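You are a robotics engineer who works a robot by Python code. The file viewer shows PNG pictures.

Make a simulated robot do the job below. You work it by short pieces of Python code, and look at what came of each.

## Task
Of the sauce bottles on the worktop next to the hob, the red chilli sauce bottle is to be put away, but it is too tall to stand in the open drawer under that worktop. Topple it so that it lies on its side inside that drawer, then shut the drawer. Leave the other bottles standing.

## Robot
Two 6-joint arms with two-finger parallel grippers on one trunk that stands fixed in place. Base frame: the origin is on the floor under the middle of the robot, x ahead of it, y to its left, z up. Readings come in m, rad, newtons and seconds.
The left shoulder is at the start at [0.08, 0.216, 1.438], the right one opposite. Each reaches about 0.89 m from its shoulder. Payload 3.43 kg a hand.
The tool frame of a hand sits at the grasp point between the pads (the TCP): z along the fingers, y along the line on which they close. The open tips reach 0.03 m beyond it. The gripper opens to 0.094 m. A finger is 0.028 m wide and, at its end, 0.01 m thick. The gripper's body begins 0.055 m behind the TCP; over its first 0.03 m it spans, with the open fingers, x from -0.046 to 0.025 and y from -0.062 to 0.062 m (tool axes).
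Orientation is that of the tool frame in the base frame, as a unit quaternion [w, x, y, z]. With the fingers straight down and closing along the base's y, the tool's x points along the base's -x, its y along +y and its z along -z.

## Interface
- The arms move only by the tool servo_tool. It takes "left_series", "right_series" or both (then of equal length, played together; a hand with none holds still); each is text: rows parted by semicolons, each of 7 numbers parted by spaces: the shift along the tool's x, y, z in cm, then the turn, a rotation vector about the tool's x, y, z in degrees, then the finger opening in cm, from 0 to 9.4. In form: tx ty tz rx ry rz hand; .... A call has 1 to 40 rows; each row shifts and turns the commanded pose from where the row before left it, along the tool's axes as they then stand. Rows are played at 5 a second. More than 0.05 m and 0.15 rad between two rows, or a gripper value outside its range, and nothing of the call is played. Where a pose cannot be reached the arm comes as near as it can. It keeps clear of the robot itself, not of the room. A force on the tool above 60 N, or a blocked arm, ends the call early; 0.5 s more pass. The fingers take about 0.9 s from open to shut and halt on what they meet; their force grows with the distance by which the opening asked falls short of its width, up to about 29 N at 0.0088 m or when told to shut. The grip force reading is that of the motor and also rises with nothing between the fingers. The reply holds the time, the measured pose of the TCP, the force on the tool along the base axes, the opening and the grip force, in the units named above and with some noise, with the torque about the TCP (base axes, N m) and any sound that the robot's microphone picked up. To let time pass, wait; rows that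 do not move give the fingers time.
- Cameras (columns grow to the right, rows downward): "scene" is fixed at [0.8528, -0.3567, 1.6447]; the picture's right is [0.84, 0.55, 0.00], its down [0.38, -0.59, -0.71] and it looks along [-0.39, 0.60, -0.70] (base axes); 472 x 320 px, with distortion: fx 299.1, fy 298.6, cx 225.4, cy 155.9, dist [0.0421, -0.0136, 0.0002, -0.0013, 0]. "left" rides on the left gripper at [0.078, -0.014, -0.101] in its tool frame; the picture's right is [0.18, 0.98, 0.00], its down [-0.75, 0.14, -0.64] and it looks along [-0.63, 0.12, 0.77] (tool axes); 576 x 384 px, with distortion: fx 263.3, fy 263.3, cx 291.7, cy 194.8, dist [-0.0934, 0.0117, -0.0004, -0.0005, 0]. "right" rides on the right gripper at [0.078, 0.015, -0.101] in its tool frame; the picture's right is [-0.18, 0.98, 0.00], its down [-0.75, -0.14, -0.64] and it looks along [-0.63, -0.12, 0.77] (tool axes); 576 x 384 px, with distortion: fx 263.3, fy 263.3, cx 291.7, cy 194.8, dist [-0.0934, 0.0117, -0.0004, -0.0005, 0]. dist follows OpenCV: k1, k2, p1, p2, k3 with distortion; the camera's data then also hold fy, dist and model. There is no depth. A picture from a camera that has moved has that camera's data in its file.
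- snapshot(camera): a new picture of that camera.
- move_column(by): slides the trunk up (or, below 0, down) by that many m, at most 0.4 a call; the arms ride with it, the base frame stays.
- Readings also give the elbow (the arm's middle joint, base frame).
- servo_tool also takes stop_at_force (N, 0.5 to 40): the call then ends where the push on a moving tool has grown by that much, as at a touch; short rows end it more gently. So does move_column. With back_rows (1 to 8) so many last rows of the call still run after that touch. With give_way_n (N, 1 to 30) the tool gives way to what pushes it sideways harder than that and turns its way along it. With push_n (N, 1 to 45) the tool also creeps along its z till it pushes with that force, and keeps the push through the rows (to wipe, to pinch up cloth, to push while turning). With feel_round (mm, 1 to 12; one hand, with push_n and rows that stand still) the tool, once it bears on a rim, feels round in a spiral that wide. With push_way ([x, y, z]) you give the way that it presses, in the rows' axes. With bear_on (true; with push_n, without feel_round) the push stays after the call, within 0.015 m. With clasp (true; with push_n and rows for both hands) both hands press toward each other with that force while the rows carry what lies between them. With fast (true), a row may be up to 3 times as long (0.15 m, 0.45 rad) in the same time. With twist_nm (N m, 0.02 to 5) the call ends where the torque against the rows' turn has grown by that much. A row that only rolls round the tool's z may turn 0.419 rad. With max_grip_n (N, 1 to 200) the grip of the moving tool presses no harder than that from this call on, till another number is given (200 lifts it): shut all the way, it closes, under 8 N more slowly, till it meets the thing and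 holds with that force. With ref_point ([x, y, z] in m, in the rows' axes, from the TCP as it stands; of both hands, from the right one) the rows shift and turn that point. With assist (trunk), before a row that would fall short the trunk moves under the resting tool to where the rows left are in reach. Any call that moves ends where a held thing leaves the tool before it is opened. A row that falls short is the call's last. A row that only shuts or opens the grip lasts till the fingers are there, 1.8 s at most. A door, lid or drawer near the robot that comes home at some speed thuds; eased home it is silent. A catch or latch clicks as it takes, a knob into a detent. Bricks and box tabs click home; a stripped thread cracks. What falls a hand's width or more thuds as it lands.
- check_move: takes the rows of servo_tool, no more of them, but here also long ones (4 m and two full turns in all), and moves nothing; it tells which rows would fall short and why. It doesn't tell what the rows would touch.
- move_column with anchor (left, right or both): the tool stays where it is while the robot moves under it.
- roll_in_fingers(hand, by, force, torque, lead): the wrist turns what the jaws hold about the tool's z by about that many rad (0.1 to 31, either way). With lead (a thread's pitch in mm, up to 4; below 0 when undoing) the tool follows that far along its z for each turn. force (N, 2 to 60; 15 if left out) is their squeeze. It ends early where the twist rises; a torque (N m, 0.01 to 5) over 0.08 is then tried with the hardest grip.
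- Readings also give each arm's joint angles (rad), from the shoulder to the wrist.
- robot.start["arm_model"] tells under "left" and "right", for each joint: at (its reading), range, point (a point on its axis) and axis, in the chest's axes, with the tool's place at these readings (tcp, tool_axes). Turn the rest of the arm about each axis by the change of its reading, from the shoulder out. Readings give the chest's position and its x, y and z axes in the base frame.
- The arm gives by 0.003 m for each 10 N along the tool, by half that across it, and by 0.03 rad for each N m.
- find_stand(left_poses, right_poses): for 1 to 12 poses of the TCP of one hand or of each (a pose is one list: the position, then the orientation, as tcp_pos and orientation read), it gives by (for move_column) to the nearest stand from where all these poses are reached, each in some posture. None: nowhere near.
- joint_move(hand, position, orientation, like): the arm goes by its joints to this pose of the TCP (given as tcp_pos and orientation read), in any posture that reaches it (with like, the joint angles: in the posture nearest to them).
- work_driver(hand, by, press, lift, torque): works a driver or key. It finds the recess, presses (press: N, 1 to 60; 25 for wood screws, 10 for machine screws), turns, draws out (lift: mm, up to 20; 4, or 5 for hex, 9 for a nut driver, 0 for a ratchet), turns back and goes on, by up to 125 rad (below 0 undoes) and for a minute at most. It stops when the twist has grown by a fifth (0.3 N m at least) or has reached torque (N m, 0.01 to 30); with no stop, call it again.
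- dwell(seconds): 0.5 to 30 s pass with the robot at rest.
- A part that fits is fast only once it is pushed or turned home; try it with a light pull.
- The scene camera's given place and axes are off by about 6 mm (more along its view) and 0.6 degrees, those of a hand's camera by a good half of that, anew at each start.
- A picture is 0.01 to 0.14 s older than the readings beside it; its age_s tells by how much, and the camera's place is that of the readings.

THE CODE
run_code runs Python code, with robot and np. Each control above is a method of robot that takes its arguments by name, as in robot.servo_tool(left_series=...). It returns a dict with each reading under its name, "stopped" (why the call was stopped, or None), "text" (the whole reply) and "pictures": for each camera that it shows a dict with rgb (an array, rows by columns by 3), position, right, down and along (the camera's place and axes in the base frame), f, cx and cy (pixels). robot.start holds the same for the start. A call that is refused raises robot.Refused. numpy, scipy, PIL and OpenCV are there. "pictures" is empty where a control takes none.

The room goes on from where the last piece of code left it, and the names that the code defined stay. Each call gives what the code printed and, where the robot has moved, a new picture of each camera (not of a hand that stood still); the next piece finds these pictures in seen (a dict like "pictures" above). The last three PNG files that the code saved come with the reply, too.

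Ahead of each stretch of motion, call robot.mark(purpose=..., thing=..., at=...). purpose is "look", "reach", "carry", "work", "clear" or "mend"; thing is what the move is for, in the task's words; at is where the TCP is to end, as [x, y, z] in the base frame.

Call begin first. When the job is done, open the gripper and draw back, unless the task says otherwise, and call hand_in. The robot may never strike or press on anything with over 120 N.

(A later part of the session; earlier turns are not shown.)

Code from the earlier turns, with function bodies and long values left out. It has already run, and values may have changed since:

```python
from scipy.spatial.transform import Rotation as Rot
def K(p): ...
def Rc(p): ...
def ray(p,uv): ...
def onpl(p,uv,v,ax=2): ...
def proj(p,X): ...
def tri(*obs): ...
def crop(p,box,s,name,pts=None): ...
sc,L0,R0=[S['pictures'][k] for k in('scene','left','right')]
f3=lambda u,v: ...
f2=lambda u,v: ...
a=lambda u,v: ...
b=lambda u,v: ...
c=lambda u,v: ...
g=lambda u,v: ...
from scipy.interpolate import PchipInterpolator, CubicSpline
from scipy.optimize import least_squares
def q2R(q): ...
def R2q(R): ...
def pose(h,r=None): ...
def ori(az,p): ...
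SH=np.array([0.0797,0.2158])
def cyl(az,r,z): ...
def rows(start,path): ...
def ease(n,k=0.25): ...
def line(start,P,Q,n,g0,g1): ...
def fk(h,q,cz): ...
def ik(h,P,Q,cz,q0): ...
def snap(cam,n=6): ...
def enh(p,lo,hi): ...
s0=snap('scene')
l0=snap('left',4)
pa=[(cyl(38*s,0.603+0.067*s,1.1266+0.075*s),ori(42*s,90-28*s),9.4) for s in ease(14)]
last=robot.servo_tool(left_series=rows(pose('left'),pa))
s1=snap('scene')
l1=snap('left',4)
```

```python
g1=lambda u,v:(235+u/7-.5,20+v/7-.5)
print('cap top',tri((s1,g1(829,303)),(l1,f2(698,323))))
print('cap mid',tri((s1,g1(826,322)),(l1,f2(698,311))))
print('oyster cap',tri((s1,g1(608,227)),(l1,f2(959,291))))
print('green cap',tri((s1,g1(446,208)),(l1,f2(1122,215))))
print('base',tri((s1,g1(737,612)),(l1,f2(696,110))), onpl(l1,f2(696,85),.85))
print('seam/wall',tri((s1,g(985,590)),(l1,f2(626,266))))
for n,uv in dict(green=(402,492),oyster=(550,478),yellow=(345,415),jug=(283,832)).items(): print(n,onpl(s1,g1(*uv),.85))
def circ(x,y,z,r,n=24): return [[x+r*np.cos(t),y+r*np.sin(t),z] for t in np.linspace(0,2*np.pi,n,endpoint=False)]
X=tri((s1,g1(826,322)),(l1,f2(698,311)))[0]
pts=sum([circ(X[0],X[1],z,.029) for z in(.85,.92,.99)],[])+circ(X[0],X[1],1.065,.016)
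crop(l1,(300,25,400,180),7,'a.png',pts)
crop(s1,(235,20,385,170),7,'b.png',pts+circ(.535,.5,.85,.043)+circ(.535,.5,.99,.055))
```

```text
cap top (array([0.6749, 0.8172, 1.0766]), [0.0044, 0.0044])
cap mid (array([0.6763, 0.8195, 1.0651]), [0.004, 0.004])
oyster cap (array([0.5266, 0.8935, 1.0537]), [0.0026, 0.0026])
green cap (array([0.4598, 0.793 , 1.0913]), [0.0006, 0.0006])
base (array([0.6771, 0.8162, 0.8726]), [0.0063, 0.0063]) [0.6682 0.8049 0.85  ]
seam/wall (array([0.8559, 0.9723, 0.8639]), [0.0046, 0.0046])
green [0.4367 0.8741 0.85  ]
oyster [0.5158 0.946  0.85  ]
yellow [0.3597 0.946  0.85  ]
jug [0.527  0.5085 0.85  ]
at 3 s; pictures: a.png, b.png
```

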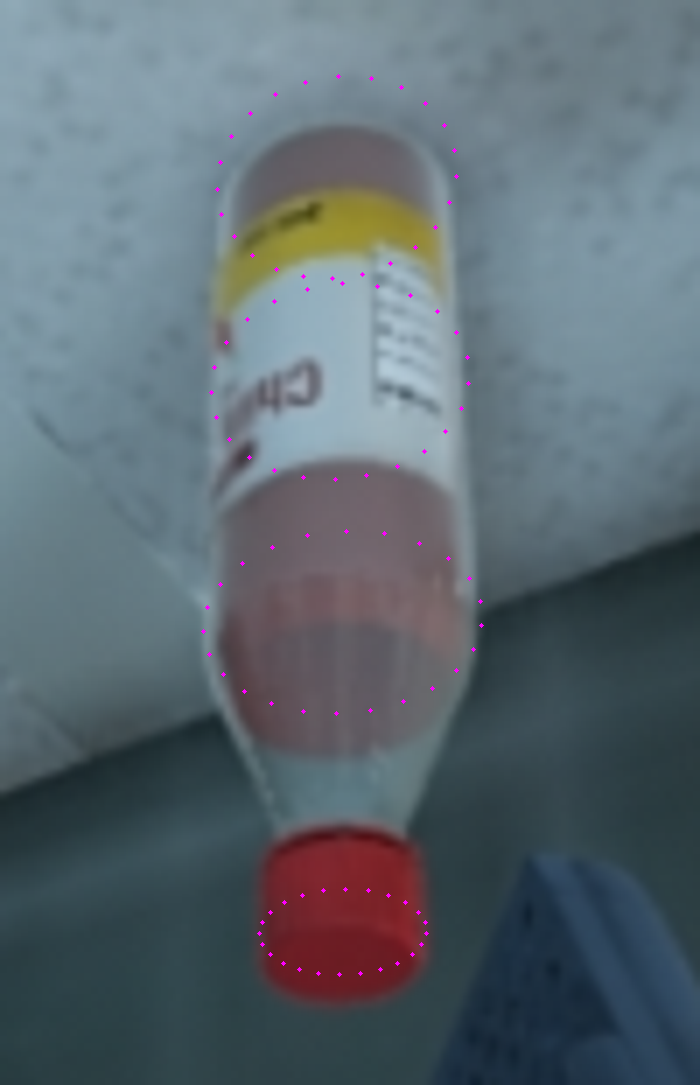

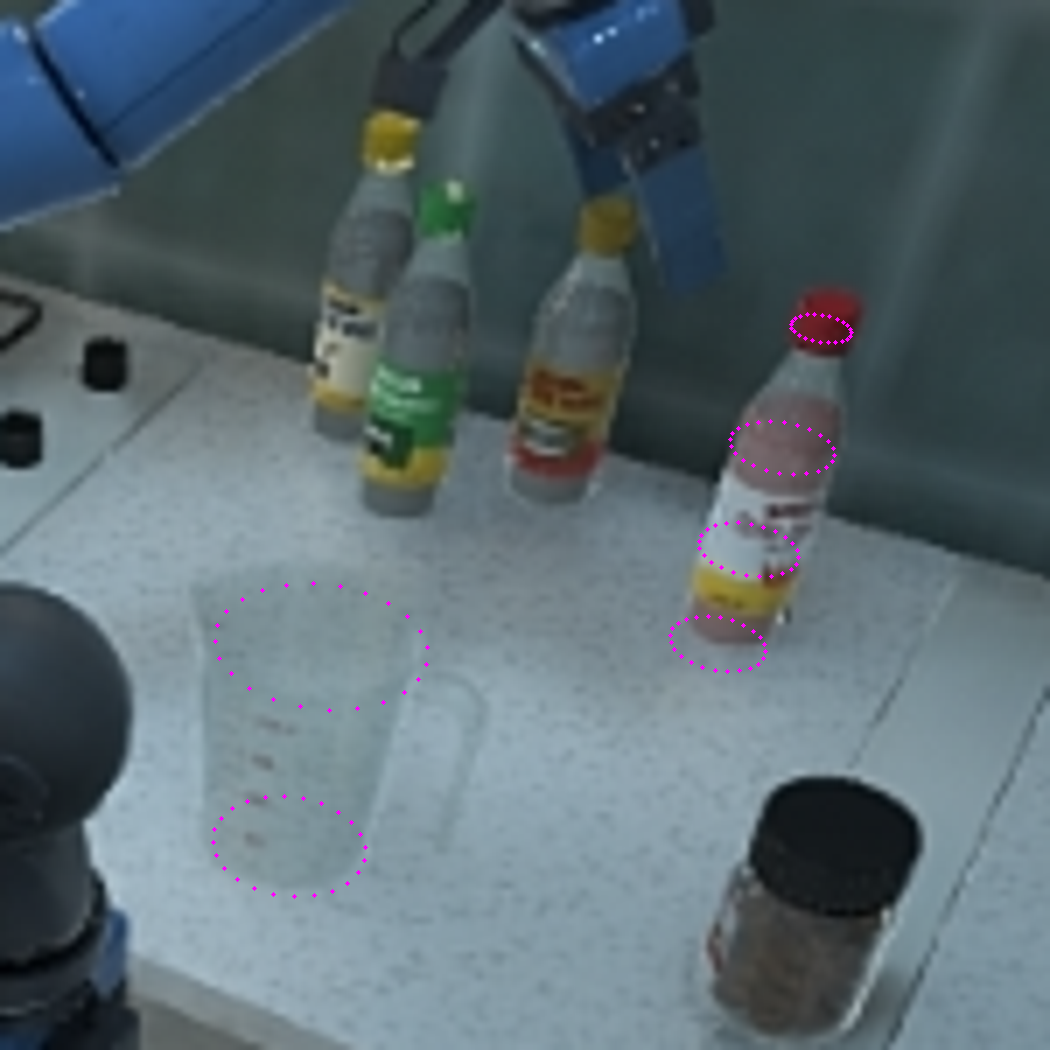

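```python
views={'sc':(sc,None),'L0':(L0,'left'),'R0':(R0,'right'),'l1':(l1,'left')}
OBS={
'fo':dict(sc=a(757,984),R0=b(250,392),L0=c(80,167)),
'fi':dict(sc=a(770,957),R0=b(274,389),L0=c(105,168)),
'seam':dict(R0=b(1063,455),L0=c(762,425),sc=f3(978,560)),
'corner':dict(R0=b(1014,572),L0=c(718,538),sc=f3(1046,592)),
'uh':dict(R0=b(1028,92),L0=c(817,96),sc=a(916,216)),
'h':dict(R0=b(153,188),sc=a(503,953)),
'floor':dict(R0=b(289,277),L0=c(170,84)),
'side':dict(R0=b(283,308),L0=c(135,96)),
'wall':dict(sc=g(985,590),l1=f2(626,266)),
'cap':dict(sc=g1(826,322),l1=f2(698,311)),
'captop':dict(sc=g1(829,303),l1=(300+343/7-.5,25+963/7-.5)),
'oy':dict(sc=g1(608,227),l1=f2(959,291)),
'gr':dict(sc=g1(446,208),l1=f2(1122,215)),
'k1':dict(sc=f3(1211,429),l1=f2(364,174)),
'k2':dict(sc=f3(1290,513),l1=f2(224,158),L0=f2(962,495)),
'lid':dict(sc=f3(1064,413),L0=f2(963,425)),
'sp':dict(sc=f3(1114,608),L0=f2(686,427)),
}
FIX=[('sc',a(553,365),[0.6099,-0.011,1.041]),('sc',g(232,1000),[0.6832,0.1586,1.0966])]
def corr(p,d):
    q=dict(p);R=Rc(p);q['position']=p['position']+R@d[:3];R=R@Rot.from_rotvec(d[3:]).as_matrix();q['right'],q['down'],q['along']=R.T;return q
def BA(extra=None):
    names=list(OBS);X0=np.array([tri(*[(views[v][0],uv) for v,uv in OBS[n].items()])[0] for n in names])
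    def un(x): return {None:x[:6],'left':x[6:12],'right':x[12:18]},dict(zip(names,x[18:].reshape(-1,3)))
    def f(x):
        D,P=un(x);V={k:corr(p,D[h]) for k,(p,h) in views.items()};r=[]
        for n in names:
            for v,uv in OBS[n].items(): r+=list((proj(V[v],P[n])[0]-uv)/.6)
        for v,uv,X in FIX: r+=list((proj(V[v],X)[0]-uv)/1.)
        r+=list(x[:3]/[.004,.004,.008])+list(x[3:6]/.007)+list(x[6:9]/.0025)+list(x[9:12]/.004)+list(x[12:15]/.0025)+list(x[15:18]/.004)
        r+=[(P['seam'][2]-P['corner'][2])/.001,(P['wall'][2]-P['corner'][2])/.001,(P['fo'][2]-P['fi'][2])/.001,*((P['cap']-P['captop'])[:2]/.001)]
        return np.array(r)
    s=least_squares(f,np.r_[np.zeros(18),X0.ravel()],loss='soft_l1',x_scale=.01);print('cost',s.cost,len(s.fun));return un(s.x)
D,P=BA();print(D)
for n in P: print(n,P[n])
zw=P['corner'][2];s1c=corr(s1,D[None]);l1c=corr(l1,D['left']);X=P['cap']
pts=sum([circ(X[0],X[1],z,.028) for z in(zw,.93,1.0)],[])+circ(X[0],X[1],P['captop'][2],.016)
crop(l1c,(300,25,400,180),7,'a.png',pts)
J=onpl(s1c,g1(283,835),zw);print(J)
crop(s1c,(235,20,385,170),7,'b.png',pts+circ(J[0],J[1],zw,.045)+circ(J[0],J[1],1.0,.058))
print(np.linalg.norm(X[:2]-SH),np.degrees(np.arctan2(*(X[:2]-SH)[::-1])))
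```

```text
cost 147.05830442905267 107
{None: array([-0.0024,  0.0044,  0.0092,  0.0043, -0.0013,  0.0093]), 'left': array([-0.0008,  0.0003, -0.0049, -0.0017, -0.0004,  0.0088]), 'right': array([0.0027, 0.    , 0.001 , 0.0004, 0.0017, 0.0061])}
fo [ 0.7521 -0.0545  0.6903]
fi [ 0.7517 -0.0388  0.6902]
seam [0.7771 0.3651 0.8581]
corner [0.8526 0.3652 0.8579]
uh [0.6302 0.3665 0.765 ]
h [ 0.6275 -0.0924  0.6302]
floor [ 0.7121 -0.026   0.5962]
side [ 0.71   -0.0243  0.6653]
wall [0.8556 0.9736 0.8581]
cap [0.6751 0.8185 1.0624]
captop [0.6751 0.8184 1.0735]
oy [0.5235 0.9086 1.0453]
gr [0.4443 0.841  1.0638]
k1 [0.9446 0.6725 0.8994]
k2 [1.0397 0.5741 0.8977]
lid [0.7959 0.5048 0.9784]
sp [0.916  0.352  0.8835]
[0.5285 0.4926 0.8579]
0.8471930030170431 45.34669113629377
at 3 s; pictures: a.png, b.png
```

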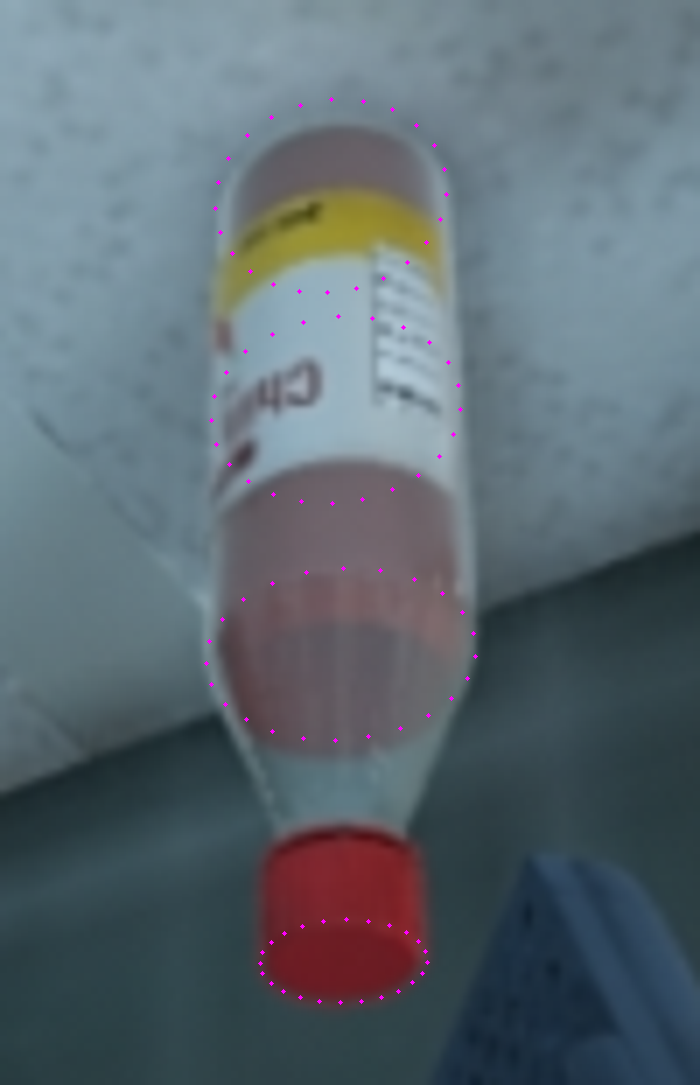

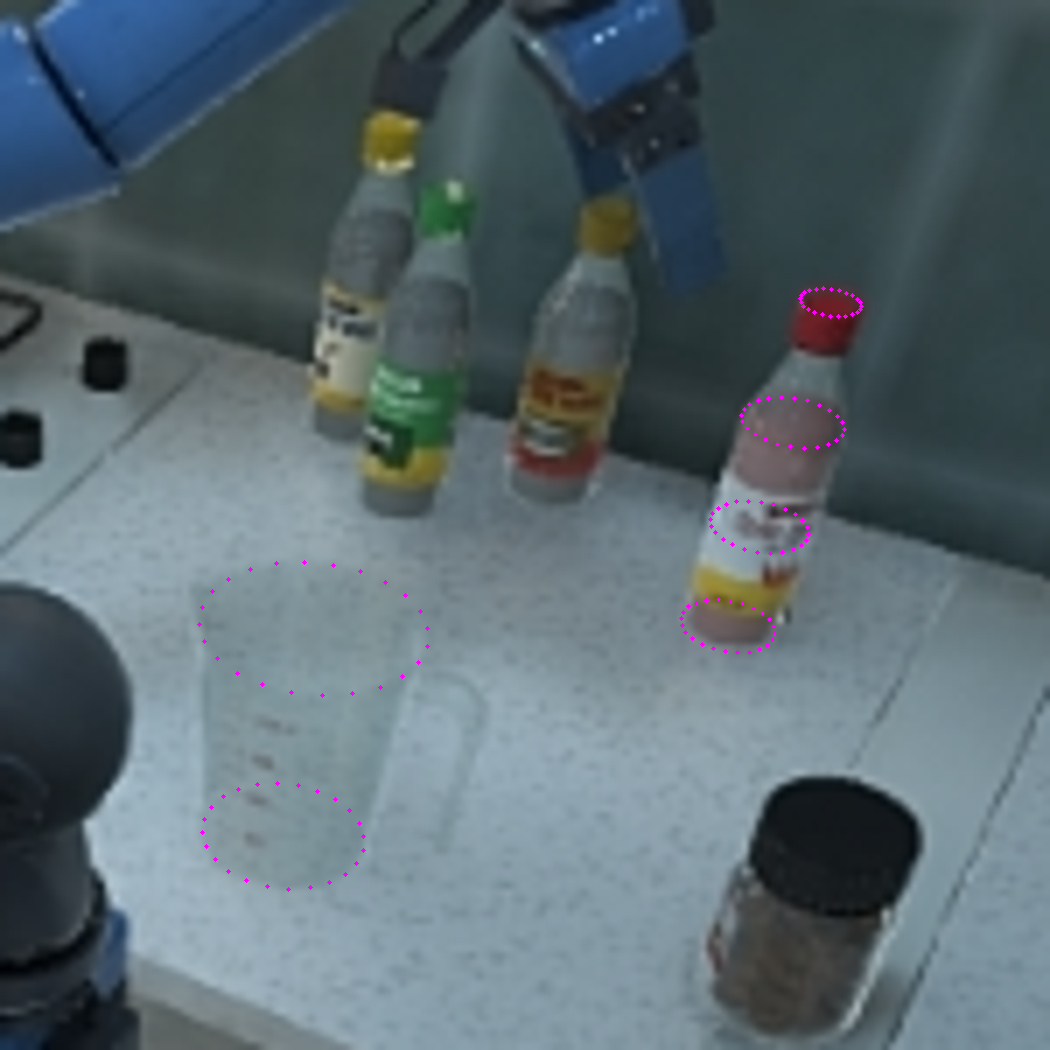

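```python
pr=line(pose('right'),[0.51,-0.185,1.0],ori(75,35),16,9.4,0)
pa=[(cyl(38.3+7.05*s,0.668+0.127*s,1.2013+0.06*s),ori(42+3.35*s,62-42*s),9.4) for s in ease(9)]
cr=robot.check_move(right_series=rows(pose('right'),pr))['text'];cl=robot.check_move(left_series=rows(pose('left'),pa))['text'];print(cr,cl)
q=last['right_joint angles']
for Pp,Q,_ in pr[3::4]:
    q,e=ik('right',Pp,Q,1.438,q);print(q.round(2),round(e,4),fk('right',q,1.438)[2][[3,5]].round(3).tolist())
if 'every row' in cr and 'every row' in cl:
    robot.mark(purpose='reach',thing='drawer',at=[0.51,-0.185,1.0])
    last=robot.servo_tool(right_series=rows(pose('right'),pr));print(last['stopped'])
    robot.mark(purpose='reach',thing='red chilli sauce bottle',at=[float(v) for v in pa[-1][0]])
    last=robot.servo_tool(left_series=rows(pose('left'),pa));print(last['text'])
```

```text
every row is in reach every row is in reach
[-0.39  0.57  0.    1.46  0.06 -1.87  0.21] 0.0 [[0.289, -0.13, 1.153], [0.568, -0.017, 1.261]]
[-0.15  0.26  0.    1.8   0.36 -1.69 -0.35] 0.0 [[0.209, -0.196, 1.098], [0.503, -0.151, 1.215]]
[ 0.18  0.13  0.    1.77  0.8  -1.65 -1.07] 0.0 [[0.163, -0.231, 1.084], [0.47, -0.285, 1.152]]
[ 0.33  0.15  0.    1.64  0.98 -1.75 -1.43] 0.0 [[0.165, -0.245, 1.085], [0.467, -0.347, 1.118]]
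None
t: 9.0
left_tcp_pos: [0.641, 0.7808, 1.2603]
left_orientation: [0.53, -0.316, 0.755, 0.222]
left_ft_force: [-0.2, 0.2, 0.1]
left_wrist_torque: [0.03, -0.01, 0.01]
left_grip_width: 0.0941
left_gripper_force: 0.1
left_joint angles: [0.791, 0.86, 0.0, 1.143, -0.003, -0.78, 0.003]
left_elbow: [0.2925, 0.427, 1.2283]
right_tcp_pos: [0.5087, -0.1864, 0.9997]
right_orientation: [0.366, -0.541, 0.704, 0.28]
right_ft_force: [-0.8, 0.3, -0.8]
right_wrist_torque: [0.01, -0.01, 0.0]
right_grip_width: 0.0
right_gripper_force: 22.9
right_joint angles: [0.328, 0.147, 0.0, 1.642, 0.977, -1.747, -1.429]
right_elbow: [0.163, -0.2435, 1.087]
left joints allow a turn about the tool's z of: [2.967, -2.967]
trunk travel left (down, up): [-0.769, 0.071]
chest position: [-0.0, 0.0002, 1.4381]
chest axes: [[1.0, 0.0, -0.0002], [0.0, 1.0, 0.0], [0.0002, 0.0, 1.0]]
at 9 s; pictures: scene, right, left
```

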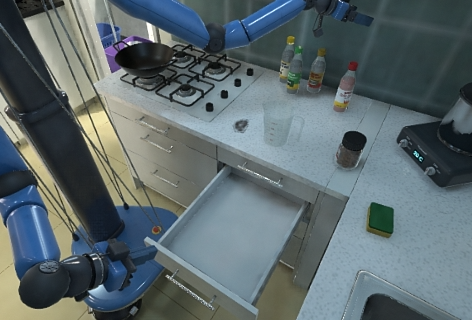

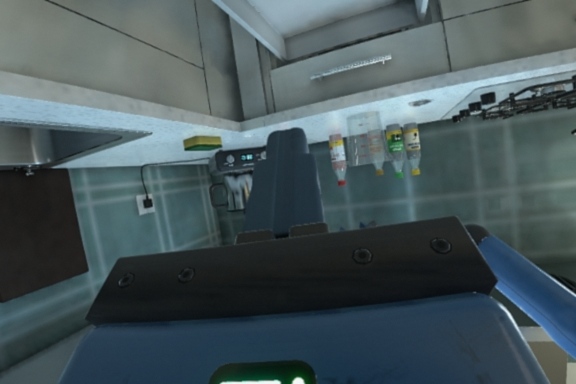

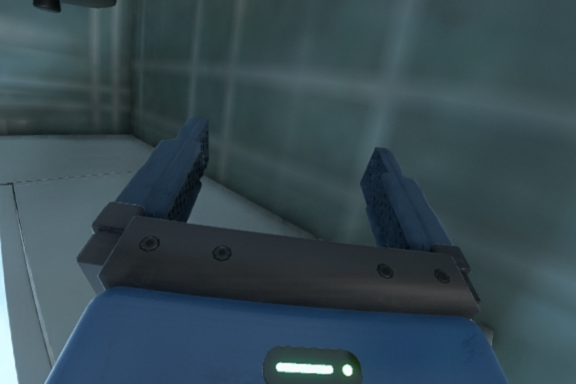

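```python
r2=snap('right',4);s2=snap('scene')
r2c=corr(r2,D['right']);s2c=corr(s2,D[None])
crop(r2c,(310,80,510,200),7,'a.png',pts+circ(J[0],J[1],zw,.045)+circ(J[0],J[1],1.0,.058))
crop(s2c,(100,30,380,200),5,'b.png',[cyl(45.35,r,.86) for r in np.arange(.2,.86,.02)]+circ(.2925,.427,.86,.055))
crop(r2c,(200,0,500,130),4,'c.png')
```

```text
at 9 s; pictures: a.png, b.png, c.png
```

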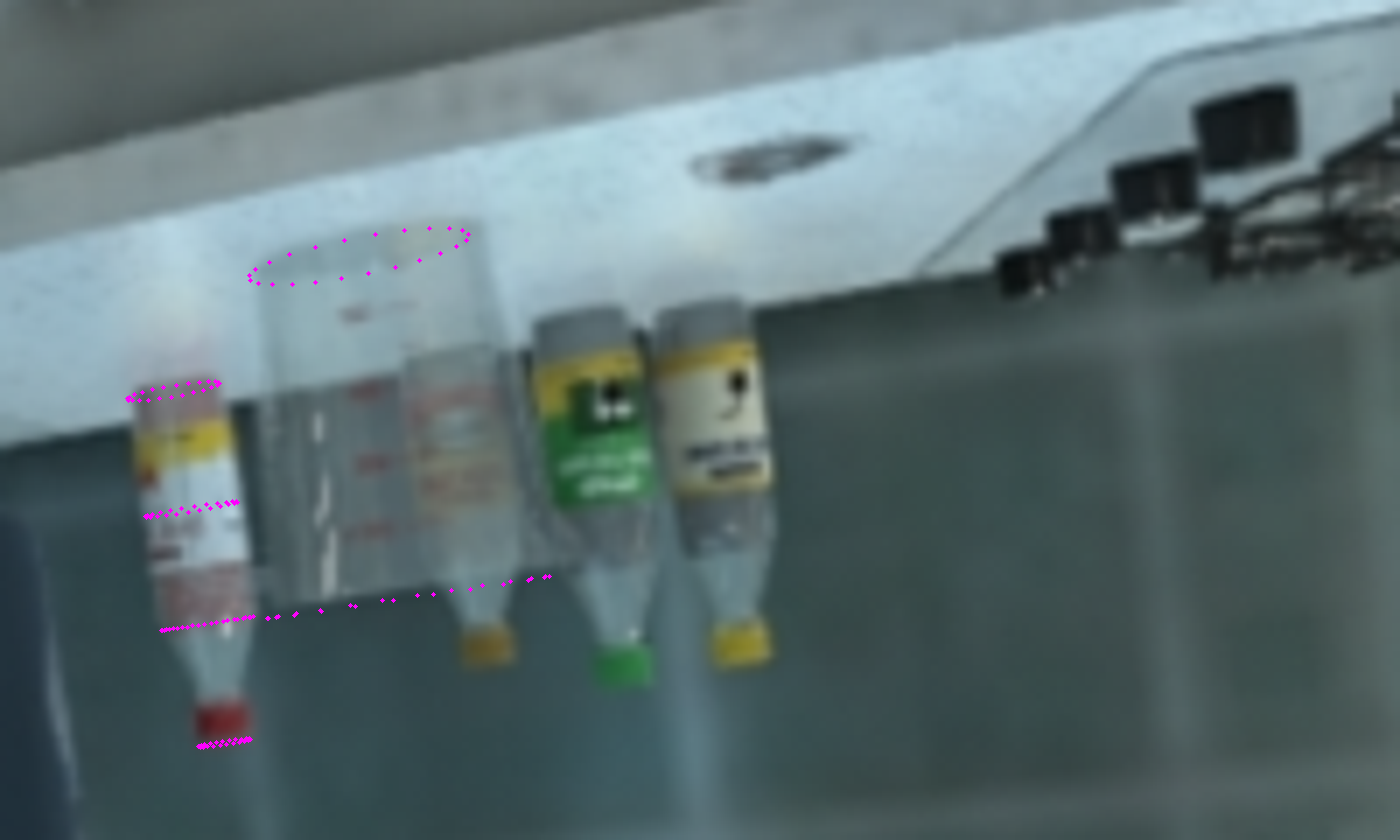

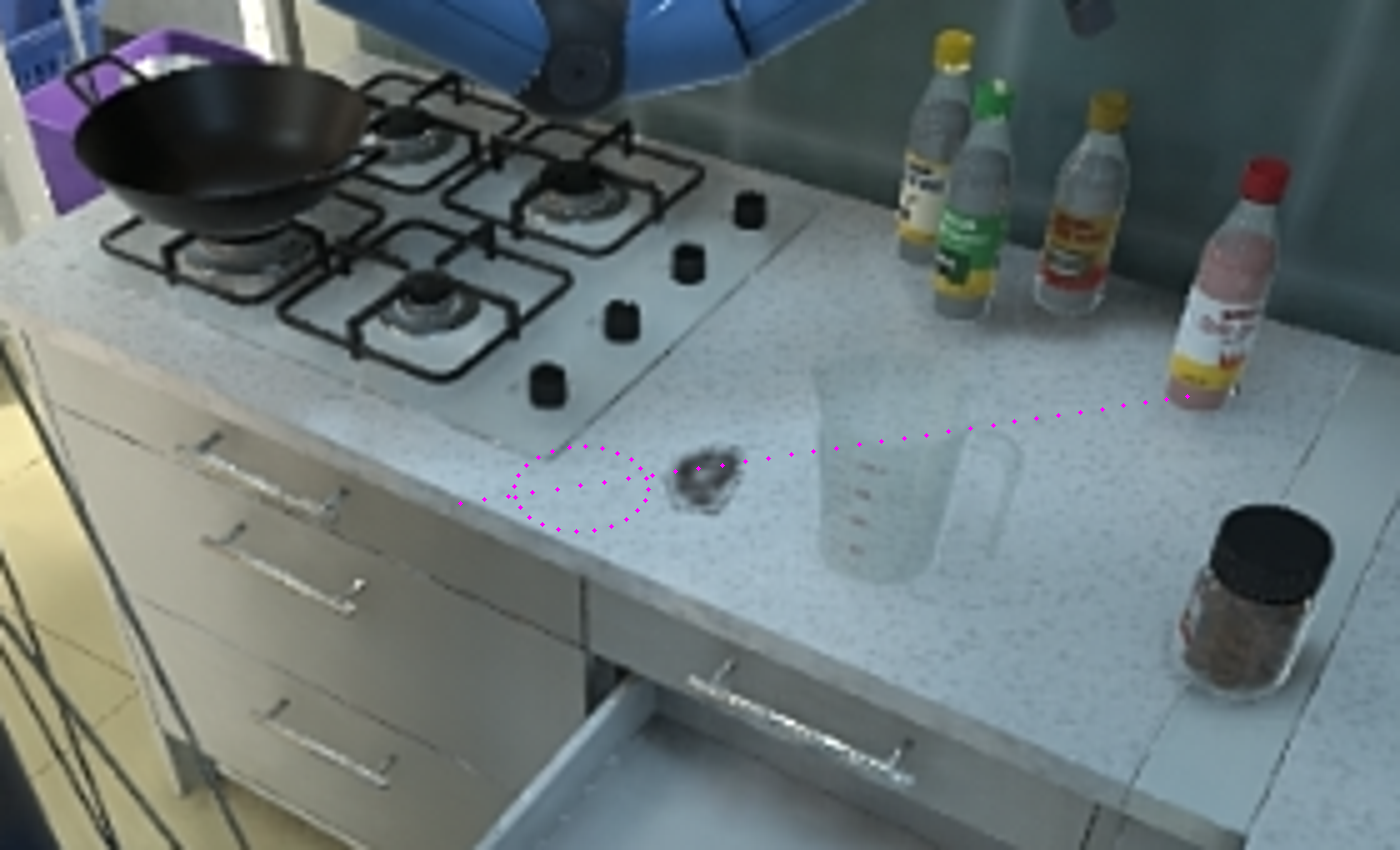

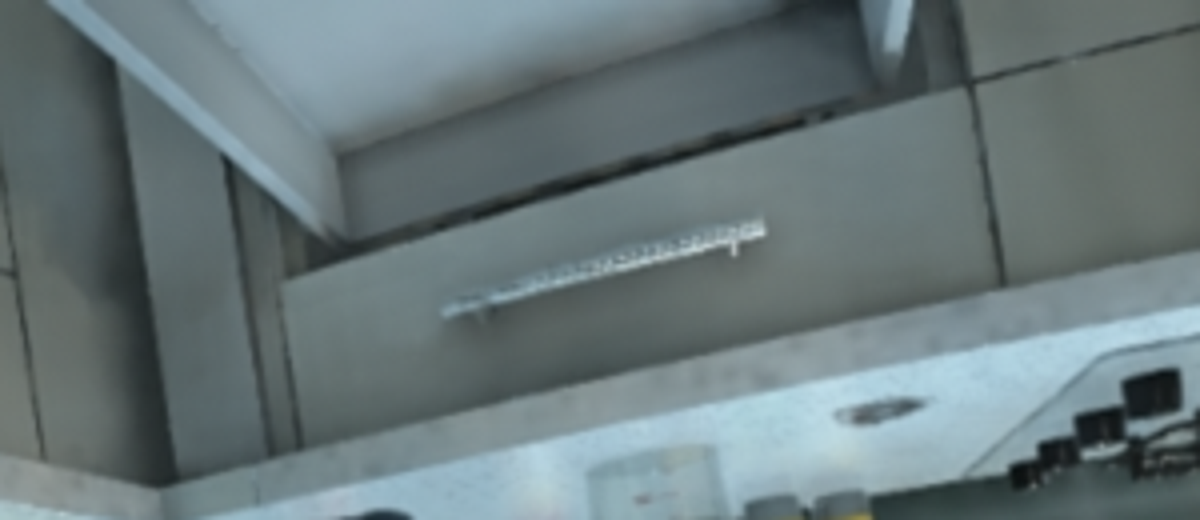

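```python
robot.mark(purpose='reach',thing='red chilli sauce bottle',at=[0.641,0.781,1.012])
last=robot.move_column(by=-0.248);print(last['text'])
l3=snap('left',4);l3c=corr(l3,D['left'])
crop(l3c,(0,0,576,384),2,'a.png',pts+circ(X[0],X[1],.965,.028))
```

```text
t: 12.4
left_tcp_pos: [0.6387, 0.7808, 1.0129]
left_orientation: [0.53, -0.316, 0.755, 0.222]
left_ft_force: [0.5, -0.4, -0.3]
left_wrist_torque: [-0.01, -0.01, 0.02]
left_grip_width: 0.0941
left_gripper_force: 0.0
left_joint angles: [0.791, 0.862, 0.0, 1.148, -0.005, -0.784, 0.003]
left_elbow: [0.2923, 0.4271, 0.9831]
right_tcp_pos: [0.5098, -0.1856, 0.7519]
right_orientation: [0.366, -0.541, 0.704, 0.28]
right_ft_force: [0.6, 0.2, 0.4]
right_wrist_torque: [0.01, 0.02, 0.04]
right_grip_width: 0.0
right_gripper_force: 22.8
right_joint angles: [0.328, 0.148, 0.0, 1.642, 0.979, -1.747, -1.428]
right_elbow: [0.1634, -0.2437, 0.8372]
trunk travel left (down, up): [-0.521, 0.319]
chest position: [0.0006, -0.0002, 1.1896]
chest axes: [[1.0, 0.0, -0.0003], [0.0, 1.0, -0.0001], [0.0003, 0.0001, 1.0]]
at 12 s; pictures: scene, right, left, a.png
```

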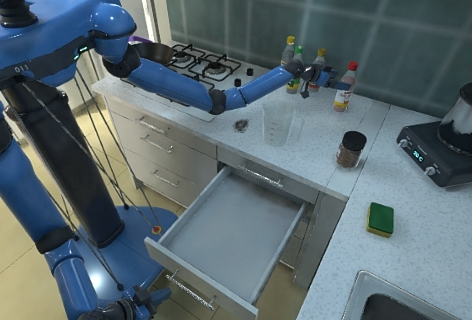

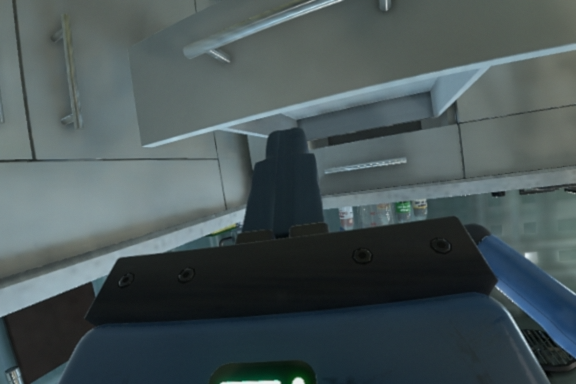

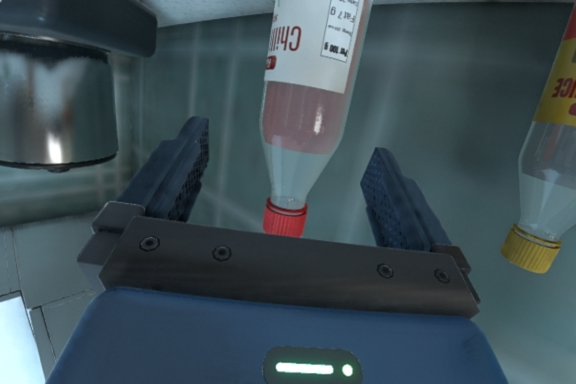

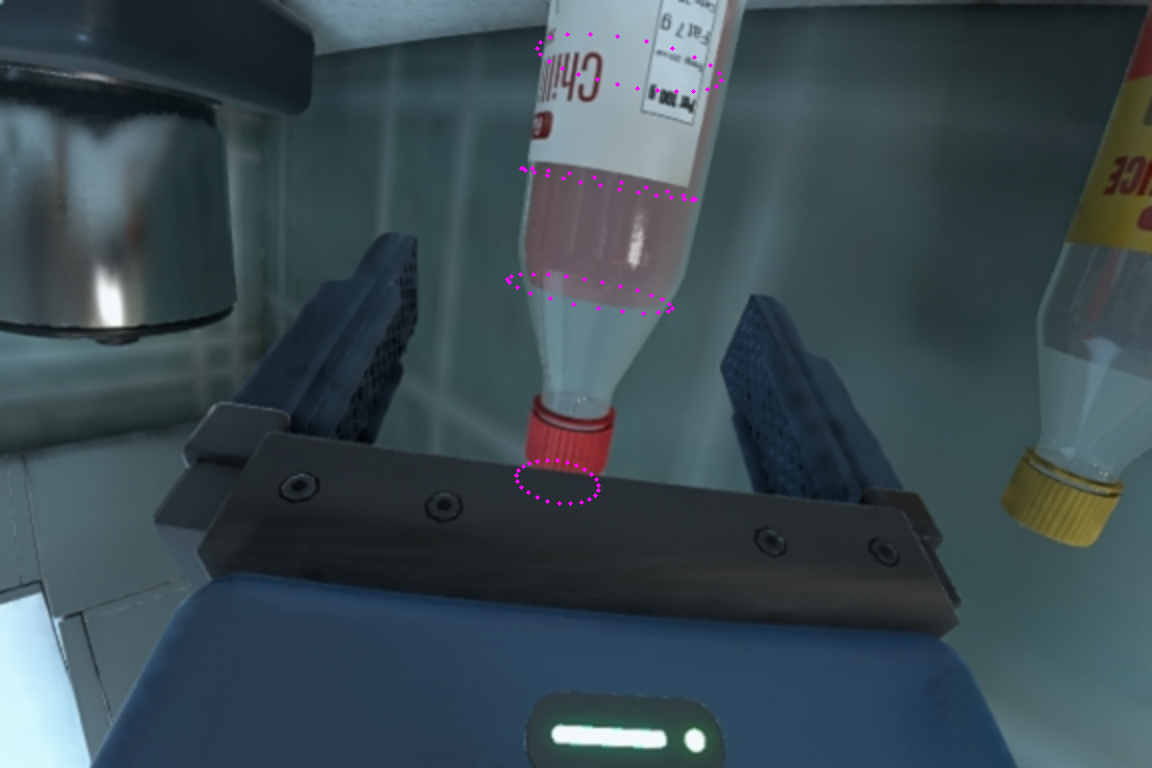

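```python
B=np.array([0.6737,0.820,0.957]);Qg=ori(45.45,20);G=B-0.011*Qg[:,2]
pa=line(pose('left'),G,Qg,6,9.4,9.4)
print(robot.check_move(left_series=rows(pose('left'),pa))['text'])
robot.mark(purpose='reach',thing='red chilli sauce bottle',at=[float(v) for v in G])
last=robot.servo_tool(left_series=rows(pose('left'),pa+[(G,Qg,7.0),(G,Qg,6.2),(G,Qg,0.0)]));print(last['text'])
```

```text
every row is in reach
t: 15.6
left_tcp_pos: [0.6661, 0.815, 0.9601]
left_orientation: [0.529, -0.317, 0.755, 0.223]
left_ft_force: [-1.1, 0.2, 0.8]
left_mean force: [-0.54, 0.23, 0.27]
left_wrist_torque: [0.05, 0.01, 0.02]
left_grip_width: 0.057
left_gripper_force: 29.6
left_joint angles: [0.796, 1.004, 0.0, 0.698, 0.0, -0.476, -0.002]
left_elbow: [0.3089, 0.448, 1.026]
right_tcp_pos: [0.5103, -0.1853, 0.7503]
right_orientation: [0.366, -0.541, 0.704, 0.28]
right_ft_force: [0.6, 0.3, 0.5]
right_mean force: [-0.13, -0.04, -0.12]
right_wrist_torque: [0.03, -0.01, 0.01]
right_grip_width: 0.0
right_gripper_force: 22.8
right_joint angles: [0.328, 0.148, 0.0, 1.641, 0.977, -1.745, -1.429]
right_elbow: [0.1641, -0.2427, 0.8391]
left joints allow a turn about the tool's z of: [2.967, -2.967]
trunk travel left (down, up): [-0.521, 0.319]
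chest position: [0.0003, -0.0002, 1.1899]
chest axes: [[1.0, 0.0, -0.0001], [0.0, 1.0, -0.0001], [0.0001, 0.0001, 1.0]]
at 16 s; pictures: scene, left
```

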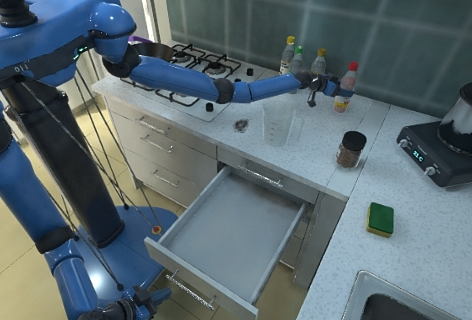

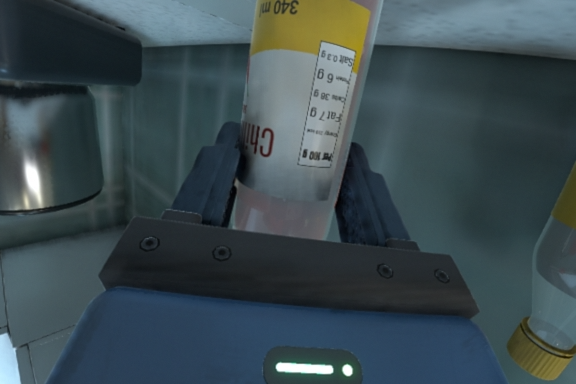

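```python
l4=snap('left',4);r4=snap('right',4);l4c=corr(l4,D['left']);r4c=corr(r4,D['right'])
pg,Rg=pose('left')
tips=[pg+Rg@np.array([x,y,z]) for x in(-.01,0,.01) for y in(-.0285,.0285) for z in (0,.03)]
crop(l4c,(160,0,440,260),4,'a.png',tips+sum([circ(B[0],B[1],z,.029) for z in(.88,.92,.96)],[]))
crop(r4c,(100,0,576,220),3,'b.png')
```

```text
at 16 s; pictures: a.png, b.png
```

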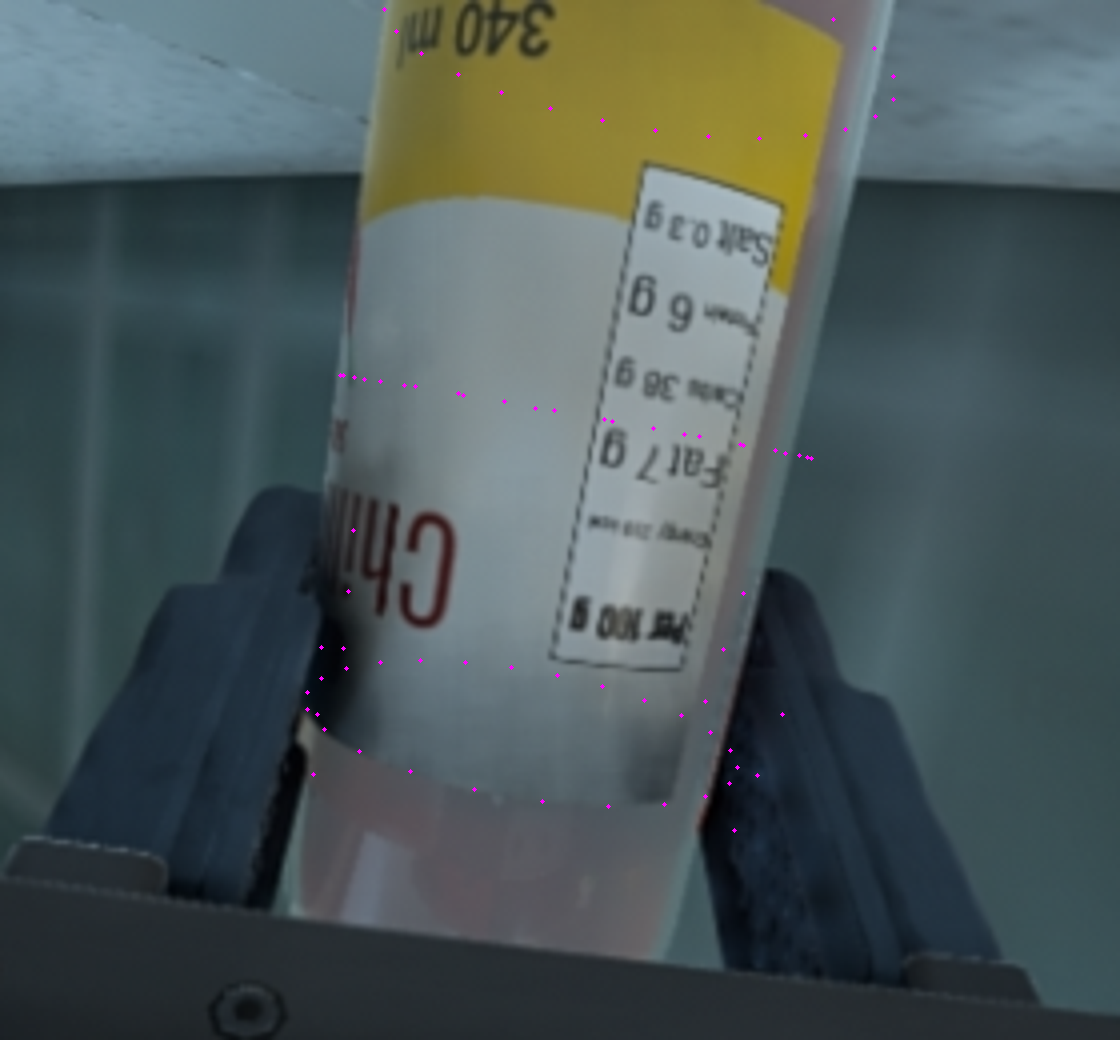

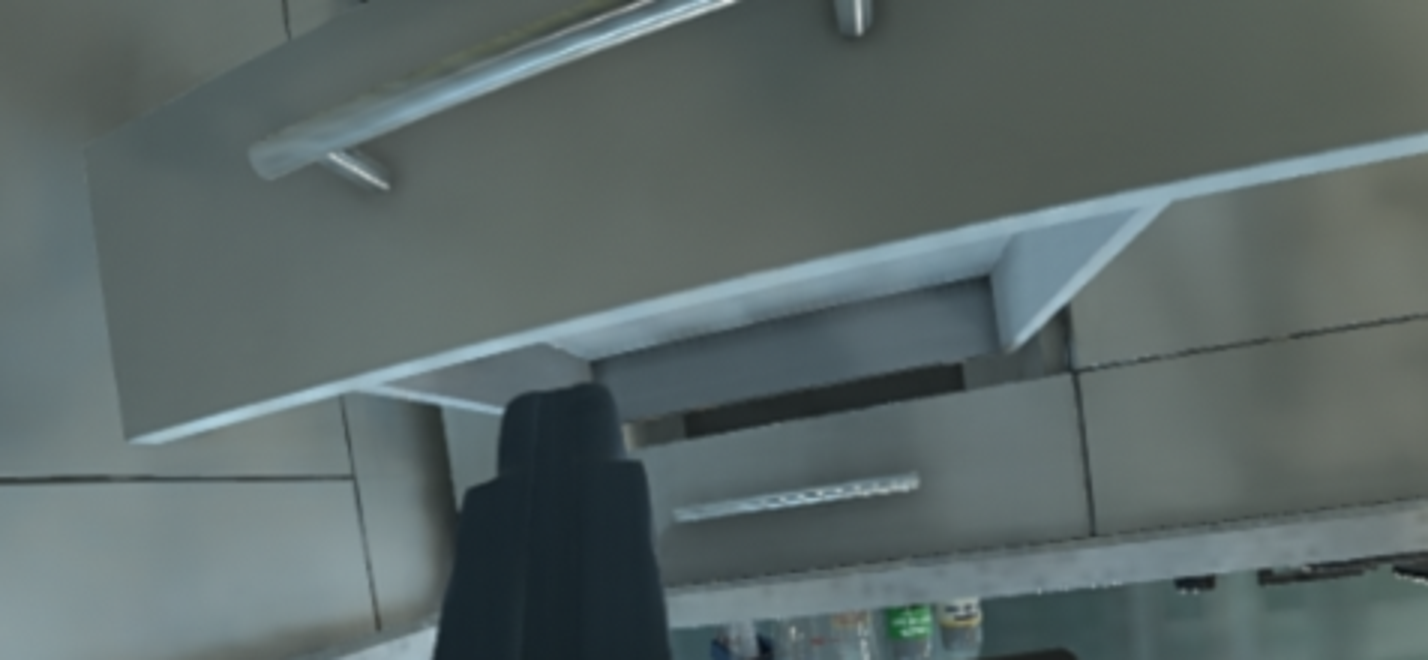

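```python
views.update(r2=(r2,'right'),r4=(r4,'right'))
d=lambda u,v:(200+u/4-.5,v/4-.5); e_=lambda u,v:(100+u/3-.5,v/3-.5); h_=lambda u,v:(100+u/5-.5,30+v/5-.5)
OBS['fb+']=dict(R0=b(958,167),r2=d(338,155),r4=e_(592,361))
OBS['fb-']=dict(sc=h_(655,712),r4=e_(990,275))
OBS['uh'].update(r2=d(443,313),r4=e_(675,516))
OBS['uh-']=dict(r2=d(765,227),r4=e_(918,482),sc=h_(690,681))
OBS['h'].update(r4=e_(260,163));OBS['fo'].update(r4=e_(127,441));OBS['fi'].update(r4=e_(158,443))
OBS['ul']=dict(r2=d(970,84),r4=e_(1073,372),sc=h_(586,650))
OBS['corner'].update(r2=d(160,515))
OBS['p+']=dict(r4=e_(380,178),sc=a(512,877));OBS['p-']=dict(r4=e_(853,25),sc=a(285,722))
OBS['cap'].update(r2=(310+222/7-.5,80+720/7-.5))
D2,P2=BA();print(D2)
for n in P2: print(n,P2[n],[ (v,(proj(corr(views[v][0],D2[views[v][1]]),P2[n])[0]-uv).round(1).tolist()) for v,uv in OBS[n].items()])
```

```text
cost 159.89200450239218 151
{None: array([-0.0027,  0.0009, -0.0005, -0.002 , -0.0008,  0.0093]), 'left': array([ 0.0007,  0.0009, -0.0037, -0.0014,  0.0008,  0.0054]), 'right': array([ 0.0013, -0.0005,  0.0026,  0.0004,  0.0028,  0.0004])}
fo [ 0.7564 -0.0576  0.6802] [('sc', [0.0, 0.3]), ('R0', [0.8, -0.3]), ('L0', [-0.2, -0.2]), ('r4', [-0.1, 0.2])]
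fi [ 0.7558 -0.0418  0.6803] [('sc', [0.2, -0.2]), ('R0', [0.3, -0.9]), ('L0', [-0.6, 0.3]), ('r4', [-0.1, -0.1])]
seam [0.7822 0.3719 0.847 ] [('R0', [-0.4, -0.0]), ('L0', [0.5, -0.2]), ('sc', [0.4, 0.2])]
corner [0.8601 0.3724 0.8465] [('R0', [-0.0, 0.2]), ('L0', [-0.4, -0.4]), ('sc', [0.9, -0.6]), ('r2', [1.1, 3.0])]
uh [0.6314 0.3727 0.7513] [('R0', [-0.1, 0.1]), ('L0', [0.2, 0.1]), ('sc', [-0.3, 0.2]), ('r2', [-0.0, -0.5]), ('r4', [0.2, 0.4])]
h [ 0.6297 -0.0977  0.6168] [('R0', [0.1, -0.6]), ('sc', [0.1, 0.6]), ('r4', [-0.1, 0.1])]
floor [ 0.7165 -0.0302  0.5811] [('R0', [0.0, -0.0]), ('L0', [-0.0, 0.0])]
side [ 0.7143 -0.0282  0.6523] [('R0', [-0.0, 0.0]), ('L0', [0.0, -0.0])]
wall [0.8632 0.9874 0.8469] [('sc', [0.6, 0.5]), ('l1', [0.3, -0.3])]
cap [0.6776 0.8264 1.0579] [('sc', [-0.2, -0.1]), ('l1', [-0.0, 0.0]), ('r2', [-0.2, -0.0])]
captop [0.6775 0.8264 1.0693] [('sc', [0.2, -0.1]), ('l1', [0.0, -0.1])]
oy [0.5225 0.925  1.0361] [('sc', [0.3, -0.4]), ('l1', [0.0, -0.2])]
gr [0.4398 0.8566 1.054 ] [('sc', [0.1, -0.0]), ('l1', [0.0, -0.0])]
k1 [0.951  0.6769 0.8945] [('sc', [-0.3, 0.3]), ('l1', [-0.0, 0.2])]
k2 [1.0467 0.5772 0.8938] [('sc', [-1.2, -0.2]), ('l1', [0.6, -0.0]), ('L0', [-61.8, 21.9])]
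lid [0.7999 0.5133 0.972 ] [('sc', [-0.1, 0.2]), ('L0', [0.1, 0.1])]
sp [0.9226 0.3573 0.8758] [('sc', [-0.2, 0.2]), ('L0', [0.1, 0.2])]
fb+ [0.7135 0.4556 0.5857] [('R0', [-0.0, -0.0]), ('r2', [0.0, 0.2]), ('r4', [-0.1, -0.1])]
fb- [0.3483 0.4547 0.5861] [('sc', [-0.1, -0.0]), ('r4', [-0.0, -0.0])]
uh- [0.4317 0.3731 0.7513] [('r2', [-0.4, -0.1]), ('r4', [0.2, 0.0]), ('sc', [-0.2, -0.3])]
ul [0.3025 0.4111 0.6831] [('r2', [-0.6, -0.0]), ('r4', [0.6, 0.0]), ('sc', [0.1, -0.0])]
p+ [ 0.6093 -0.0608  0.6157] [('r4', [-0.1, -0.0]), ('sc', [-0.1, -0.4])]
p- [ 0.4518 -0.0623  0.6188] [('r4', [0.1, 0.0]), ('sc', [0.2, 0.2])]
at 16 s; pictures: none, as the robot has not moved
```

```python
OBS['k1']['L0']=OBS['k2'].pop('L0');OBS['corner'].pop('r2')
D,P=BA()
for n in('corner','cap','captop','fb+','floor','h','uh','fo','ul'):print(n,P[n])
J=onpl(corr(s1,D[None]),g1(283,835),P['corner'][2]);print('jug',J)
def timed(fn,g,vs=0.04,vr=0.1,k=.2):
    u=np.linspace(0,1,400);ps=[fn(t) for t in u]
    ds=[max(np.linalg.norm(ps[i+1][0]-ps[i][0])/vs,Rot.from_matrix(ps[i][1].T@ps[i+1][1]).magnitude()/vr) for i in range(399)]
    cs=np.r_[0,np.cumsum(ds)];n=int(np.ceil(cs[-1]/(1-k)))
    return [(*fn(float(np.interp(s*cs[-1],cs,u))),g) for s in ease(n,k)]
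W=np.array([[45.6,.838,.96,45.5,20],[45.2,.832,1.05,45.5,20],[36,.785,1.14,45.5,27],[18,.68,1.10,50,52],[1,.56,.93,66,86],[-7,.455,.745,90,110]])
sp=PchipInterpolator([0,.11,.29,.56,.8,1],W)
fn=lambda t:(cyl(*sp(t)[:3]),ori(*sp(t)[3:]))
carry=timed(fn,0.0);print(len(carry))
B=pg+0.013*Rg[:,2];up_t=Rg.T@[0,0,1];b_t=Rg.T@(B-pg)
def dcyl(p,c,r,top): return np.hypot(max(0,np.linalg.norm(p[:2]-c)-r),max(0,p[2]-top))
def dbox(p,lo,hi): return np.linalg.norm(np.maximum(0,np.maximum(np.array(lo)-p,p-np.array(hi))))
ob={'jug':lambda p:min(dcyl(p,J[:2],.068,1.0),dcyl(p,[.60,.52],.04,.98)),'jar':lambda p:dcyl(p,[.8,.513],.045,.975),'top':lambda p:min(dbox(p,[-1,.365,.72],[2,1,.85]),dbox(p,[.86,-2,0],[2,1,.85])),'drawer':lambda p:min(dbox(p,[.3,-.06,.55],[.76,-.03,.68]),dbox(p,[.335,-.04,.55],[.35,.46,.655]),dbox(p,[.713,-.04,.55],[.73,.46,.655]))}
def spheres(h,Pp,Q,q,cz,bottle=True):
    j=fk(h,q,cz)[2];s=[(j[1]+(j[3]-j[1])*t,.055) for t in np.linspace(0,1,7)]+[(j[3]+(j[5]-j[3])*t,.045) for t in np.linspace(0,1,9)]
    s+=[(Pp+Q@v,r) for v,r in(([0,0,-.14],.045),([0,.035,-.085],.035),([0,-.035,-.085],.035),([-.03,0,-.09],.035),([.088,0,-.112],.03),([0,0,0],.03))]
    if bottle: s+=[(Pp+Q@(b_t+up_t*t),.03) for t in np.linspace(-.1,.1,7)]
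    return s
q=last['left_joint angles']
for Pp,Q,_ in carry[1::2]:
    q,e=ik('left',Pp,Q,1.19,q);ss=spheres('left',Pp,Q,q,1.19)
    print(Pp.round(2),q.round(2),round(e,3),{k:round(float(min(f(p)-r for p,r in ss)),3) for k,f in ob.items()})
print(robot.check_move(left_series=rows(pose('left'),carry))['text'])
```

```text
cost 13.422917726635953 149
corner [0.8573 0.3716 0.8493]
cap [0.6761 0.8259 1.058 ]
captop [0.6761 0.8259 1.0694]
fb+ [0.7132 0.4569 0.5851]
floor [ 0.7159 -0.0297  0.5835]
h [ 0.6297 -0.0979  0.6165]
uh [0.6305 0.373  0.7514]
fo [ 0.7565 -0.0579  0.6801]
ul [0.3016 0.4104 0.6828]
jug [0.5279 0.4981 0.8493]
33
[0.67 0.81 0.97] [ 0.8   1.01  0.    0.72  0.   -0.51 -0.  ] 0.0 {'jug': 0.021, 'jar': 0.196, 'top': -0.013, 'drawer': 0.319}
[0.67 0.81 1.01] [ 0.79  1.02  0.    0.82 -0.   -0.61  0.  ] 0.0 {'jug': 0.034, 'jar': 0.201, 'top': 0.023, 'drawer': 0.322}
[0.67 0.8  1.07] [ 0.78  1.04  0.    0.95 -0.02 -0.77  0.02] 0.0 {'jug': 0.056, 'jar': 0.213, 'top': 0.081, 'drawer': 0.331}
[0.69 0.75 1.12] [ 0.69  1.08  0.    1.08 -0.11 -0.99  0.1 ] 0.0 {'jug': 0.066, 'jar': 0.188, 'top': 0.132, 'drawer': 0.342}
[0.72 0.68 1.14] [ 0.58  1.09  0.    1.18 -0.21 -1.19  0.18] 0.0 {'jug': 0.071, 'jar': 0.121, 'top': 0.152, 'drawer': 0.347}
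[0.73 0.6  1.13] [ 0.45  1.08  0.    1.26 -0.3  -1.38  0.25] 0.0 {'jug': 0.079, 'jar': 0.055, 'top': 0.148, 'drawer': 0.345}
[0.73 0.52 1.12] [ 0.33  1.08  0.    1.3  -0.37 -1.59  0.33] 0.0 {'jug': 0.059, 'jar': 0.029, 'top': 0.14, 'drawer': 0.338}
[0.73 0.44 1.1 ] [ 0.22  1.08  0.    1.32 -0.41 -1.79  0.42] 0.0 {'jug': 0.082, 'jar': 0.07, 'top': 0.128, 'drawer': 0.323}
[0.71 0.37 1.08] [ 0.13  1.05  0.    1.34 -0.4  -1.97  0.54] 0.0 {'jug': 0.128, 'jar': 0.114, 'top': 0.113, 'drawer': 0.304}
[0.69 0.31 1.03] [ 0.05  0.97  0.    1.36 -0.36 -2.01  0.71] 0.021 {'jug': 0.15, 'jar': 0.121, 'top': 0.122, 'drawer': 0.274}
[0.67 0.26 0.98] [ 0.01  0.86  0.    1.4  -0.24 -2.01  0.92] 0.043 {'jug': 0.145, 'jar': 0.128, 'top': 0.124, 'drawer': 0.241}
[0.63 0.22 0.92] [-0.01  0.71  0.    1.49 -0.06 -2.01  1.15] 0.051 {'jug': 0.141, 'jar': 0.17, 'top': 0.083, 'drawer': 0.213}
[0.6  0.19 0.86] [-0.    0.55  0.    1.58  0.14 -2.01  1.37] 0.042 {'jug': 0.138, 'jar': 0.216, 'top': 0.055, 'drawer': 0.161}
[0.56 0.17 0.8 ] [ 0.01  0.43  0.    1.62  0.27 -2.01  1.55] 0.019 {'jug': 0.138, 'jar': 0.256, 'top': 0.068, 'drawer': 0.112}
[0.54 0.16 0.77] [ 0.02  0.36  0.    1.64  0.34 -2.    1.64] 0.0 {'jug': 0.141, 'jar': 0.282, 'top': 0.075, 'drawer': 0.084}
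[0.53 0.16 0.75] [ 0.03  0.31  0.    1.64  0.37 -1.94  1.67] 0.0 {'jug': 0.144, 'jar': 0.295, 'top': 0.079, 'drawer': 0.072}
left hand would fall short: row 19, 20, 21, 22, 23, 24, 25 (row 19: joint 5 at its end (1 is at the shoulder); short by 0.01 m and 0.035 rad; another posture of the arm reaches the last pose; with assist the robot looks for a place from which the rows are in reach)
at 16 s; pictures: scene
```

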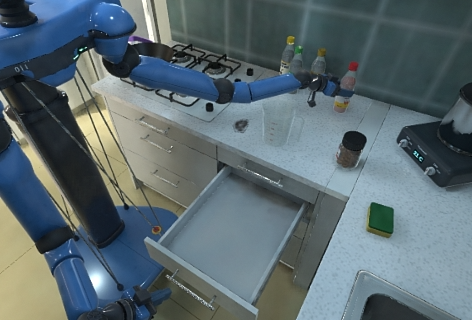

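```python
W=np.array([[45.6,.838,.96,45.5,20],[45.2,.832,1.05,45.5,20],[36,.785,1.145,44,23],[17,.68,1.11,44,38],[0,.555,.92,58,68],[-7,.455,.745,90,110]])
sp=PchipInterpolator([0,.11,.29,.55,.78,1],W)
carry=timed(fn,0.0,vs=.043,vr=.12,k=.17);print(len(carry))
q=last['left_joint angles'];mn=[]
for i,(Pp,Q,_) in enumerate(carry):
    q,e=ik('left',Pp,Q,1.19,q);ss=spheres('left',Pp,Q,q,1.19)
    if i>3: mn.append([min(f(p)-r for p,r in ss) for f in ob.values()]+[q[5]])
mn=np.min(mn,0);print(mn)
ck=robot.check_move(left_series=rows(pose('left'),carry))['text'];print(ck)
if 'every row' in ck and mn[:4].min()>.025:
    robot.mark(purpose='carry',thing='red chilli sauce bottle',at=[float(v) for v in carry[-1][0]])
    last=robot.servo_tool(left_series=rows(pose('left'),carry));print(last['text'])
```

```text
33
[ 0.0524  0.0246  0.0695  0.0709 -2.0071]
left hand would fall short: row 21, 22, 23, 24, 25, 26 (row 21: joint 5 at its end (1 is at the shoulder); short by 0.009 m and 0.017 rad; another posture of the arm reaches the last pose; with assist the robot looks for a place from which the rows are in reach)
at 16 s; pictures: scene
```

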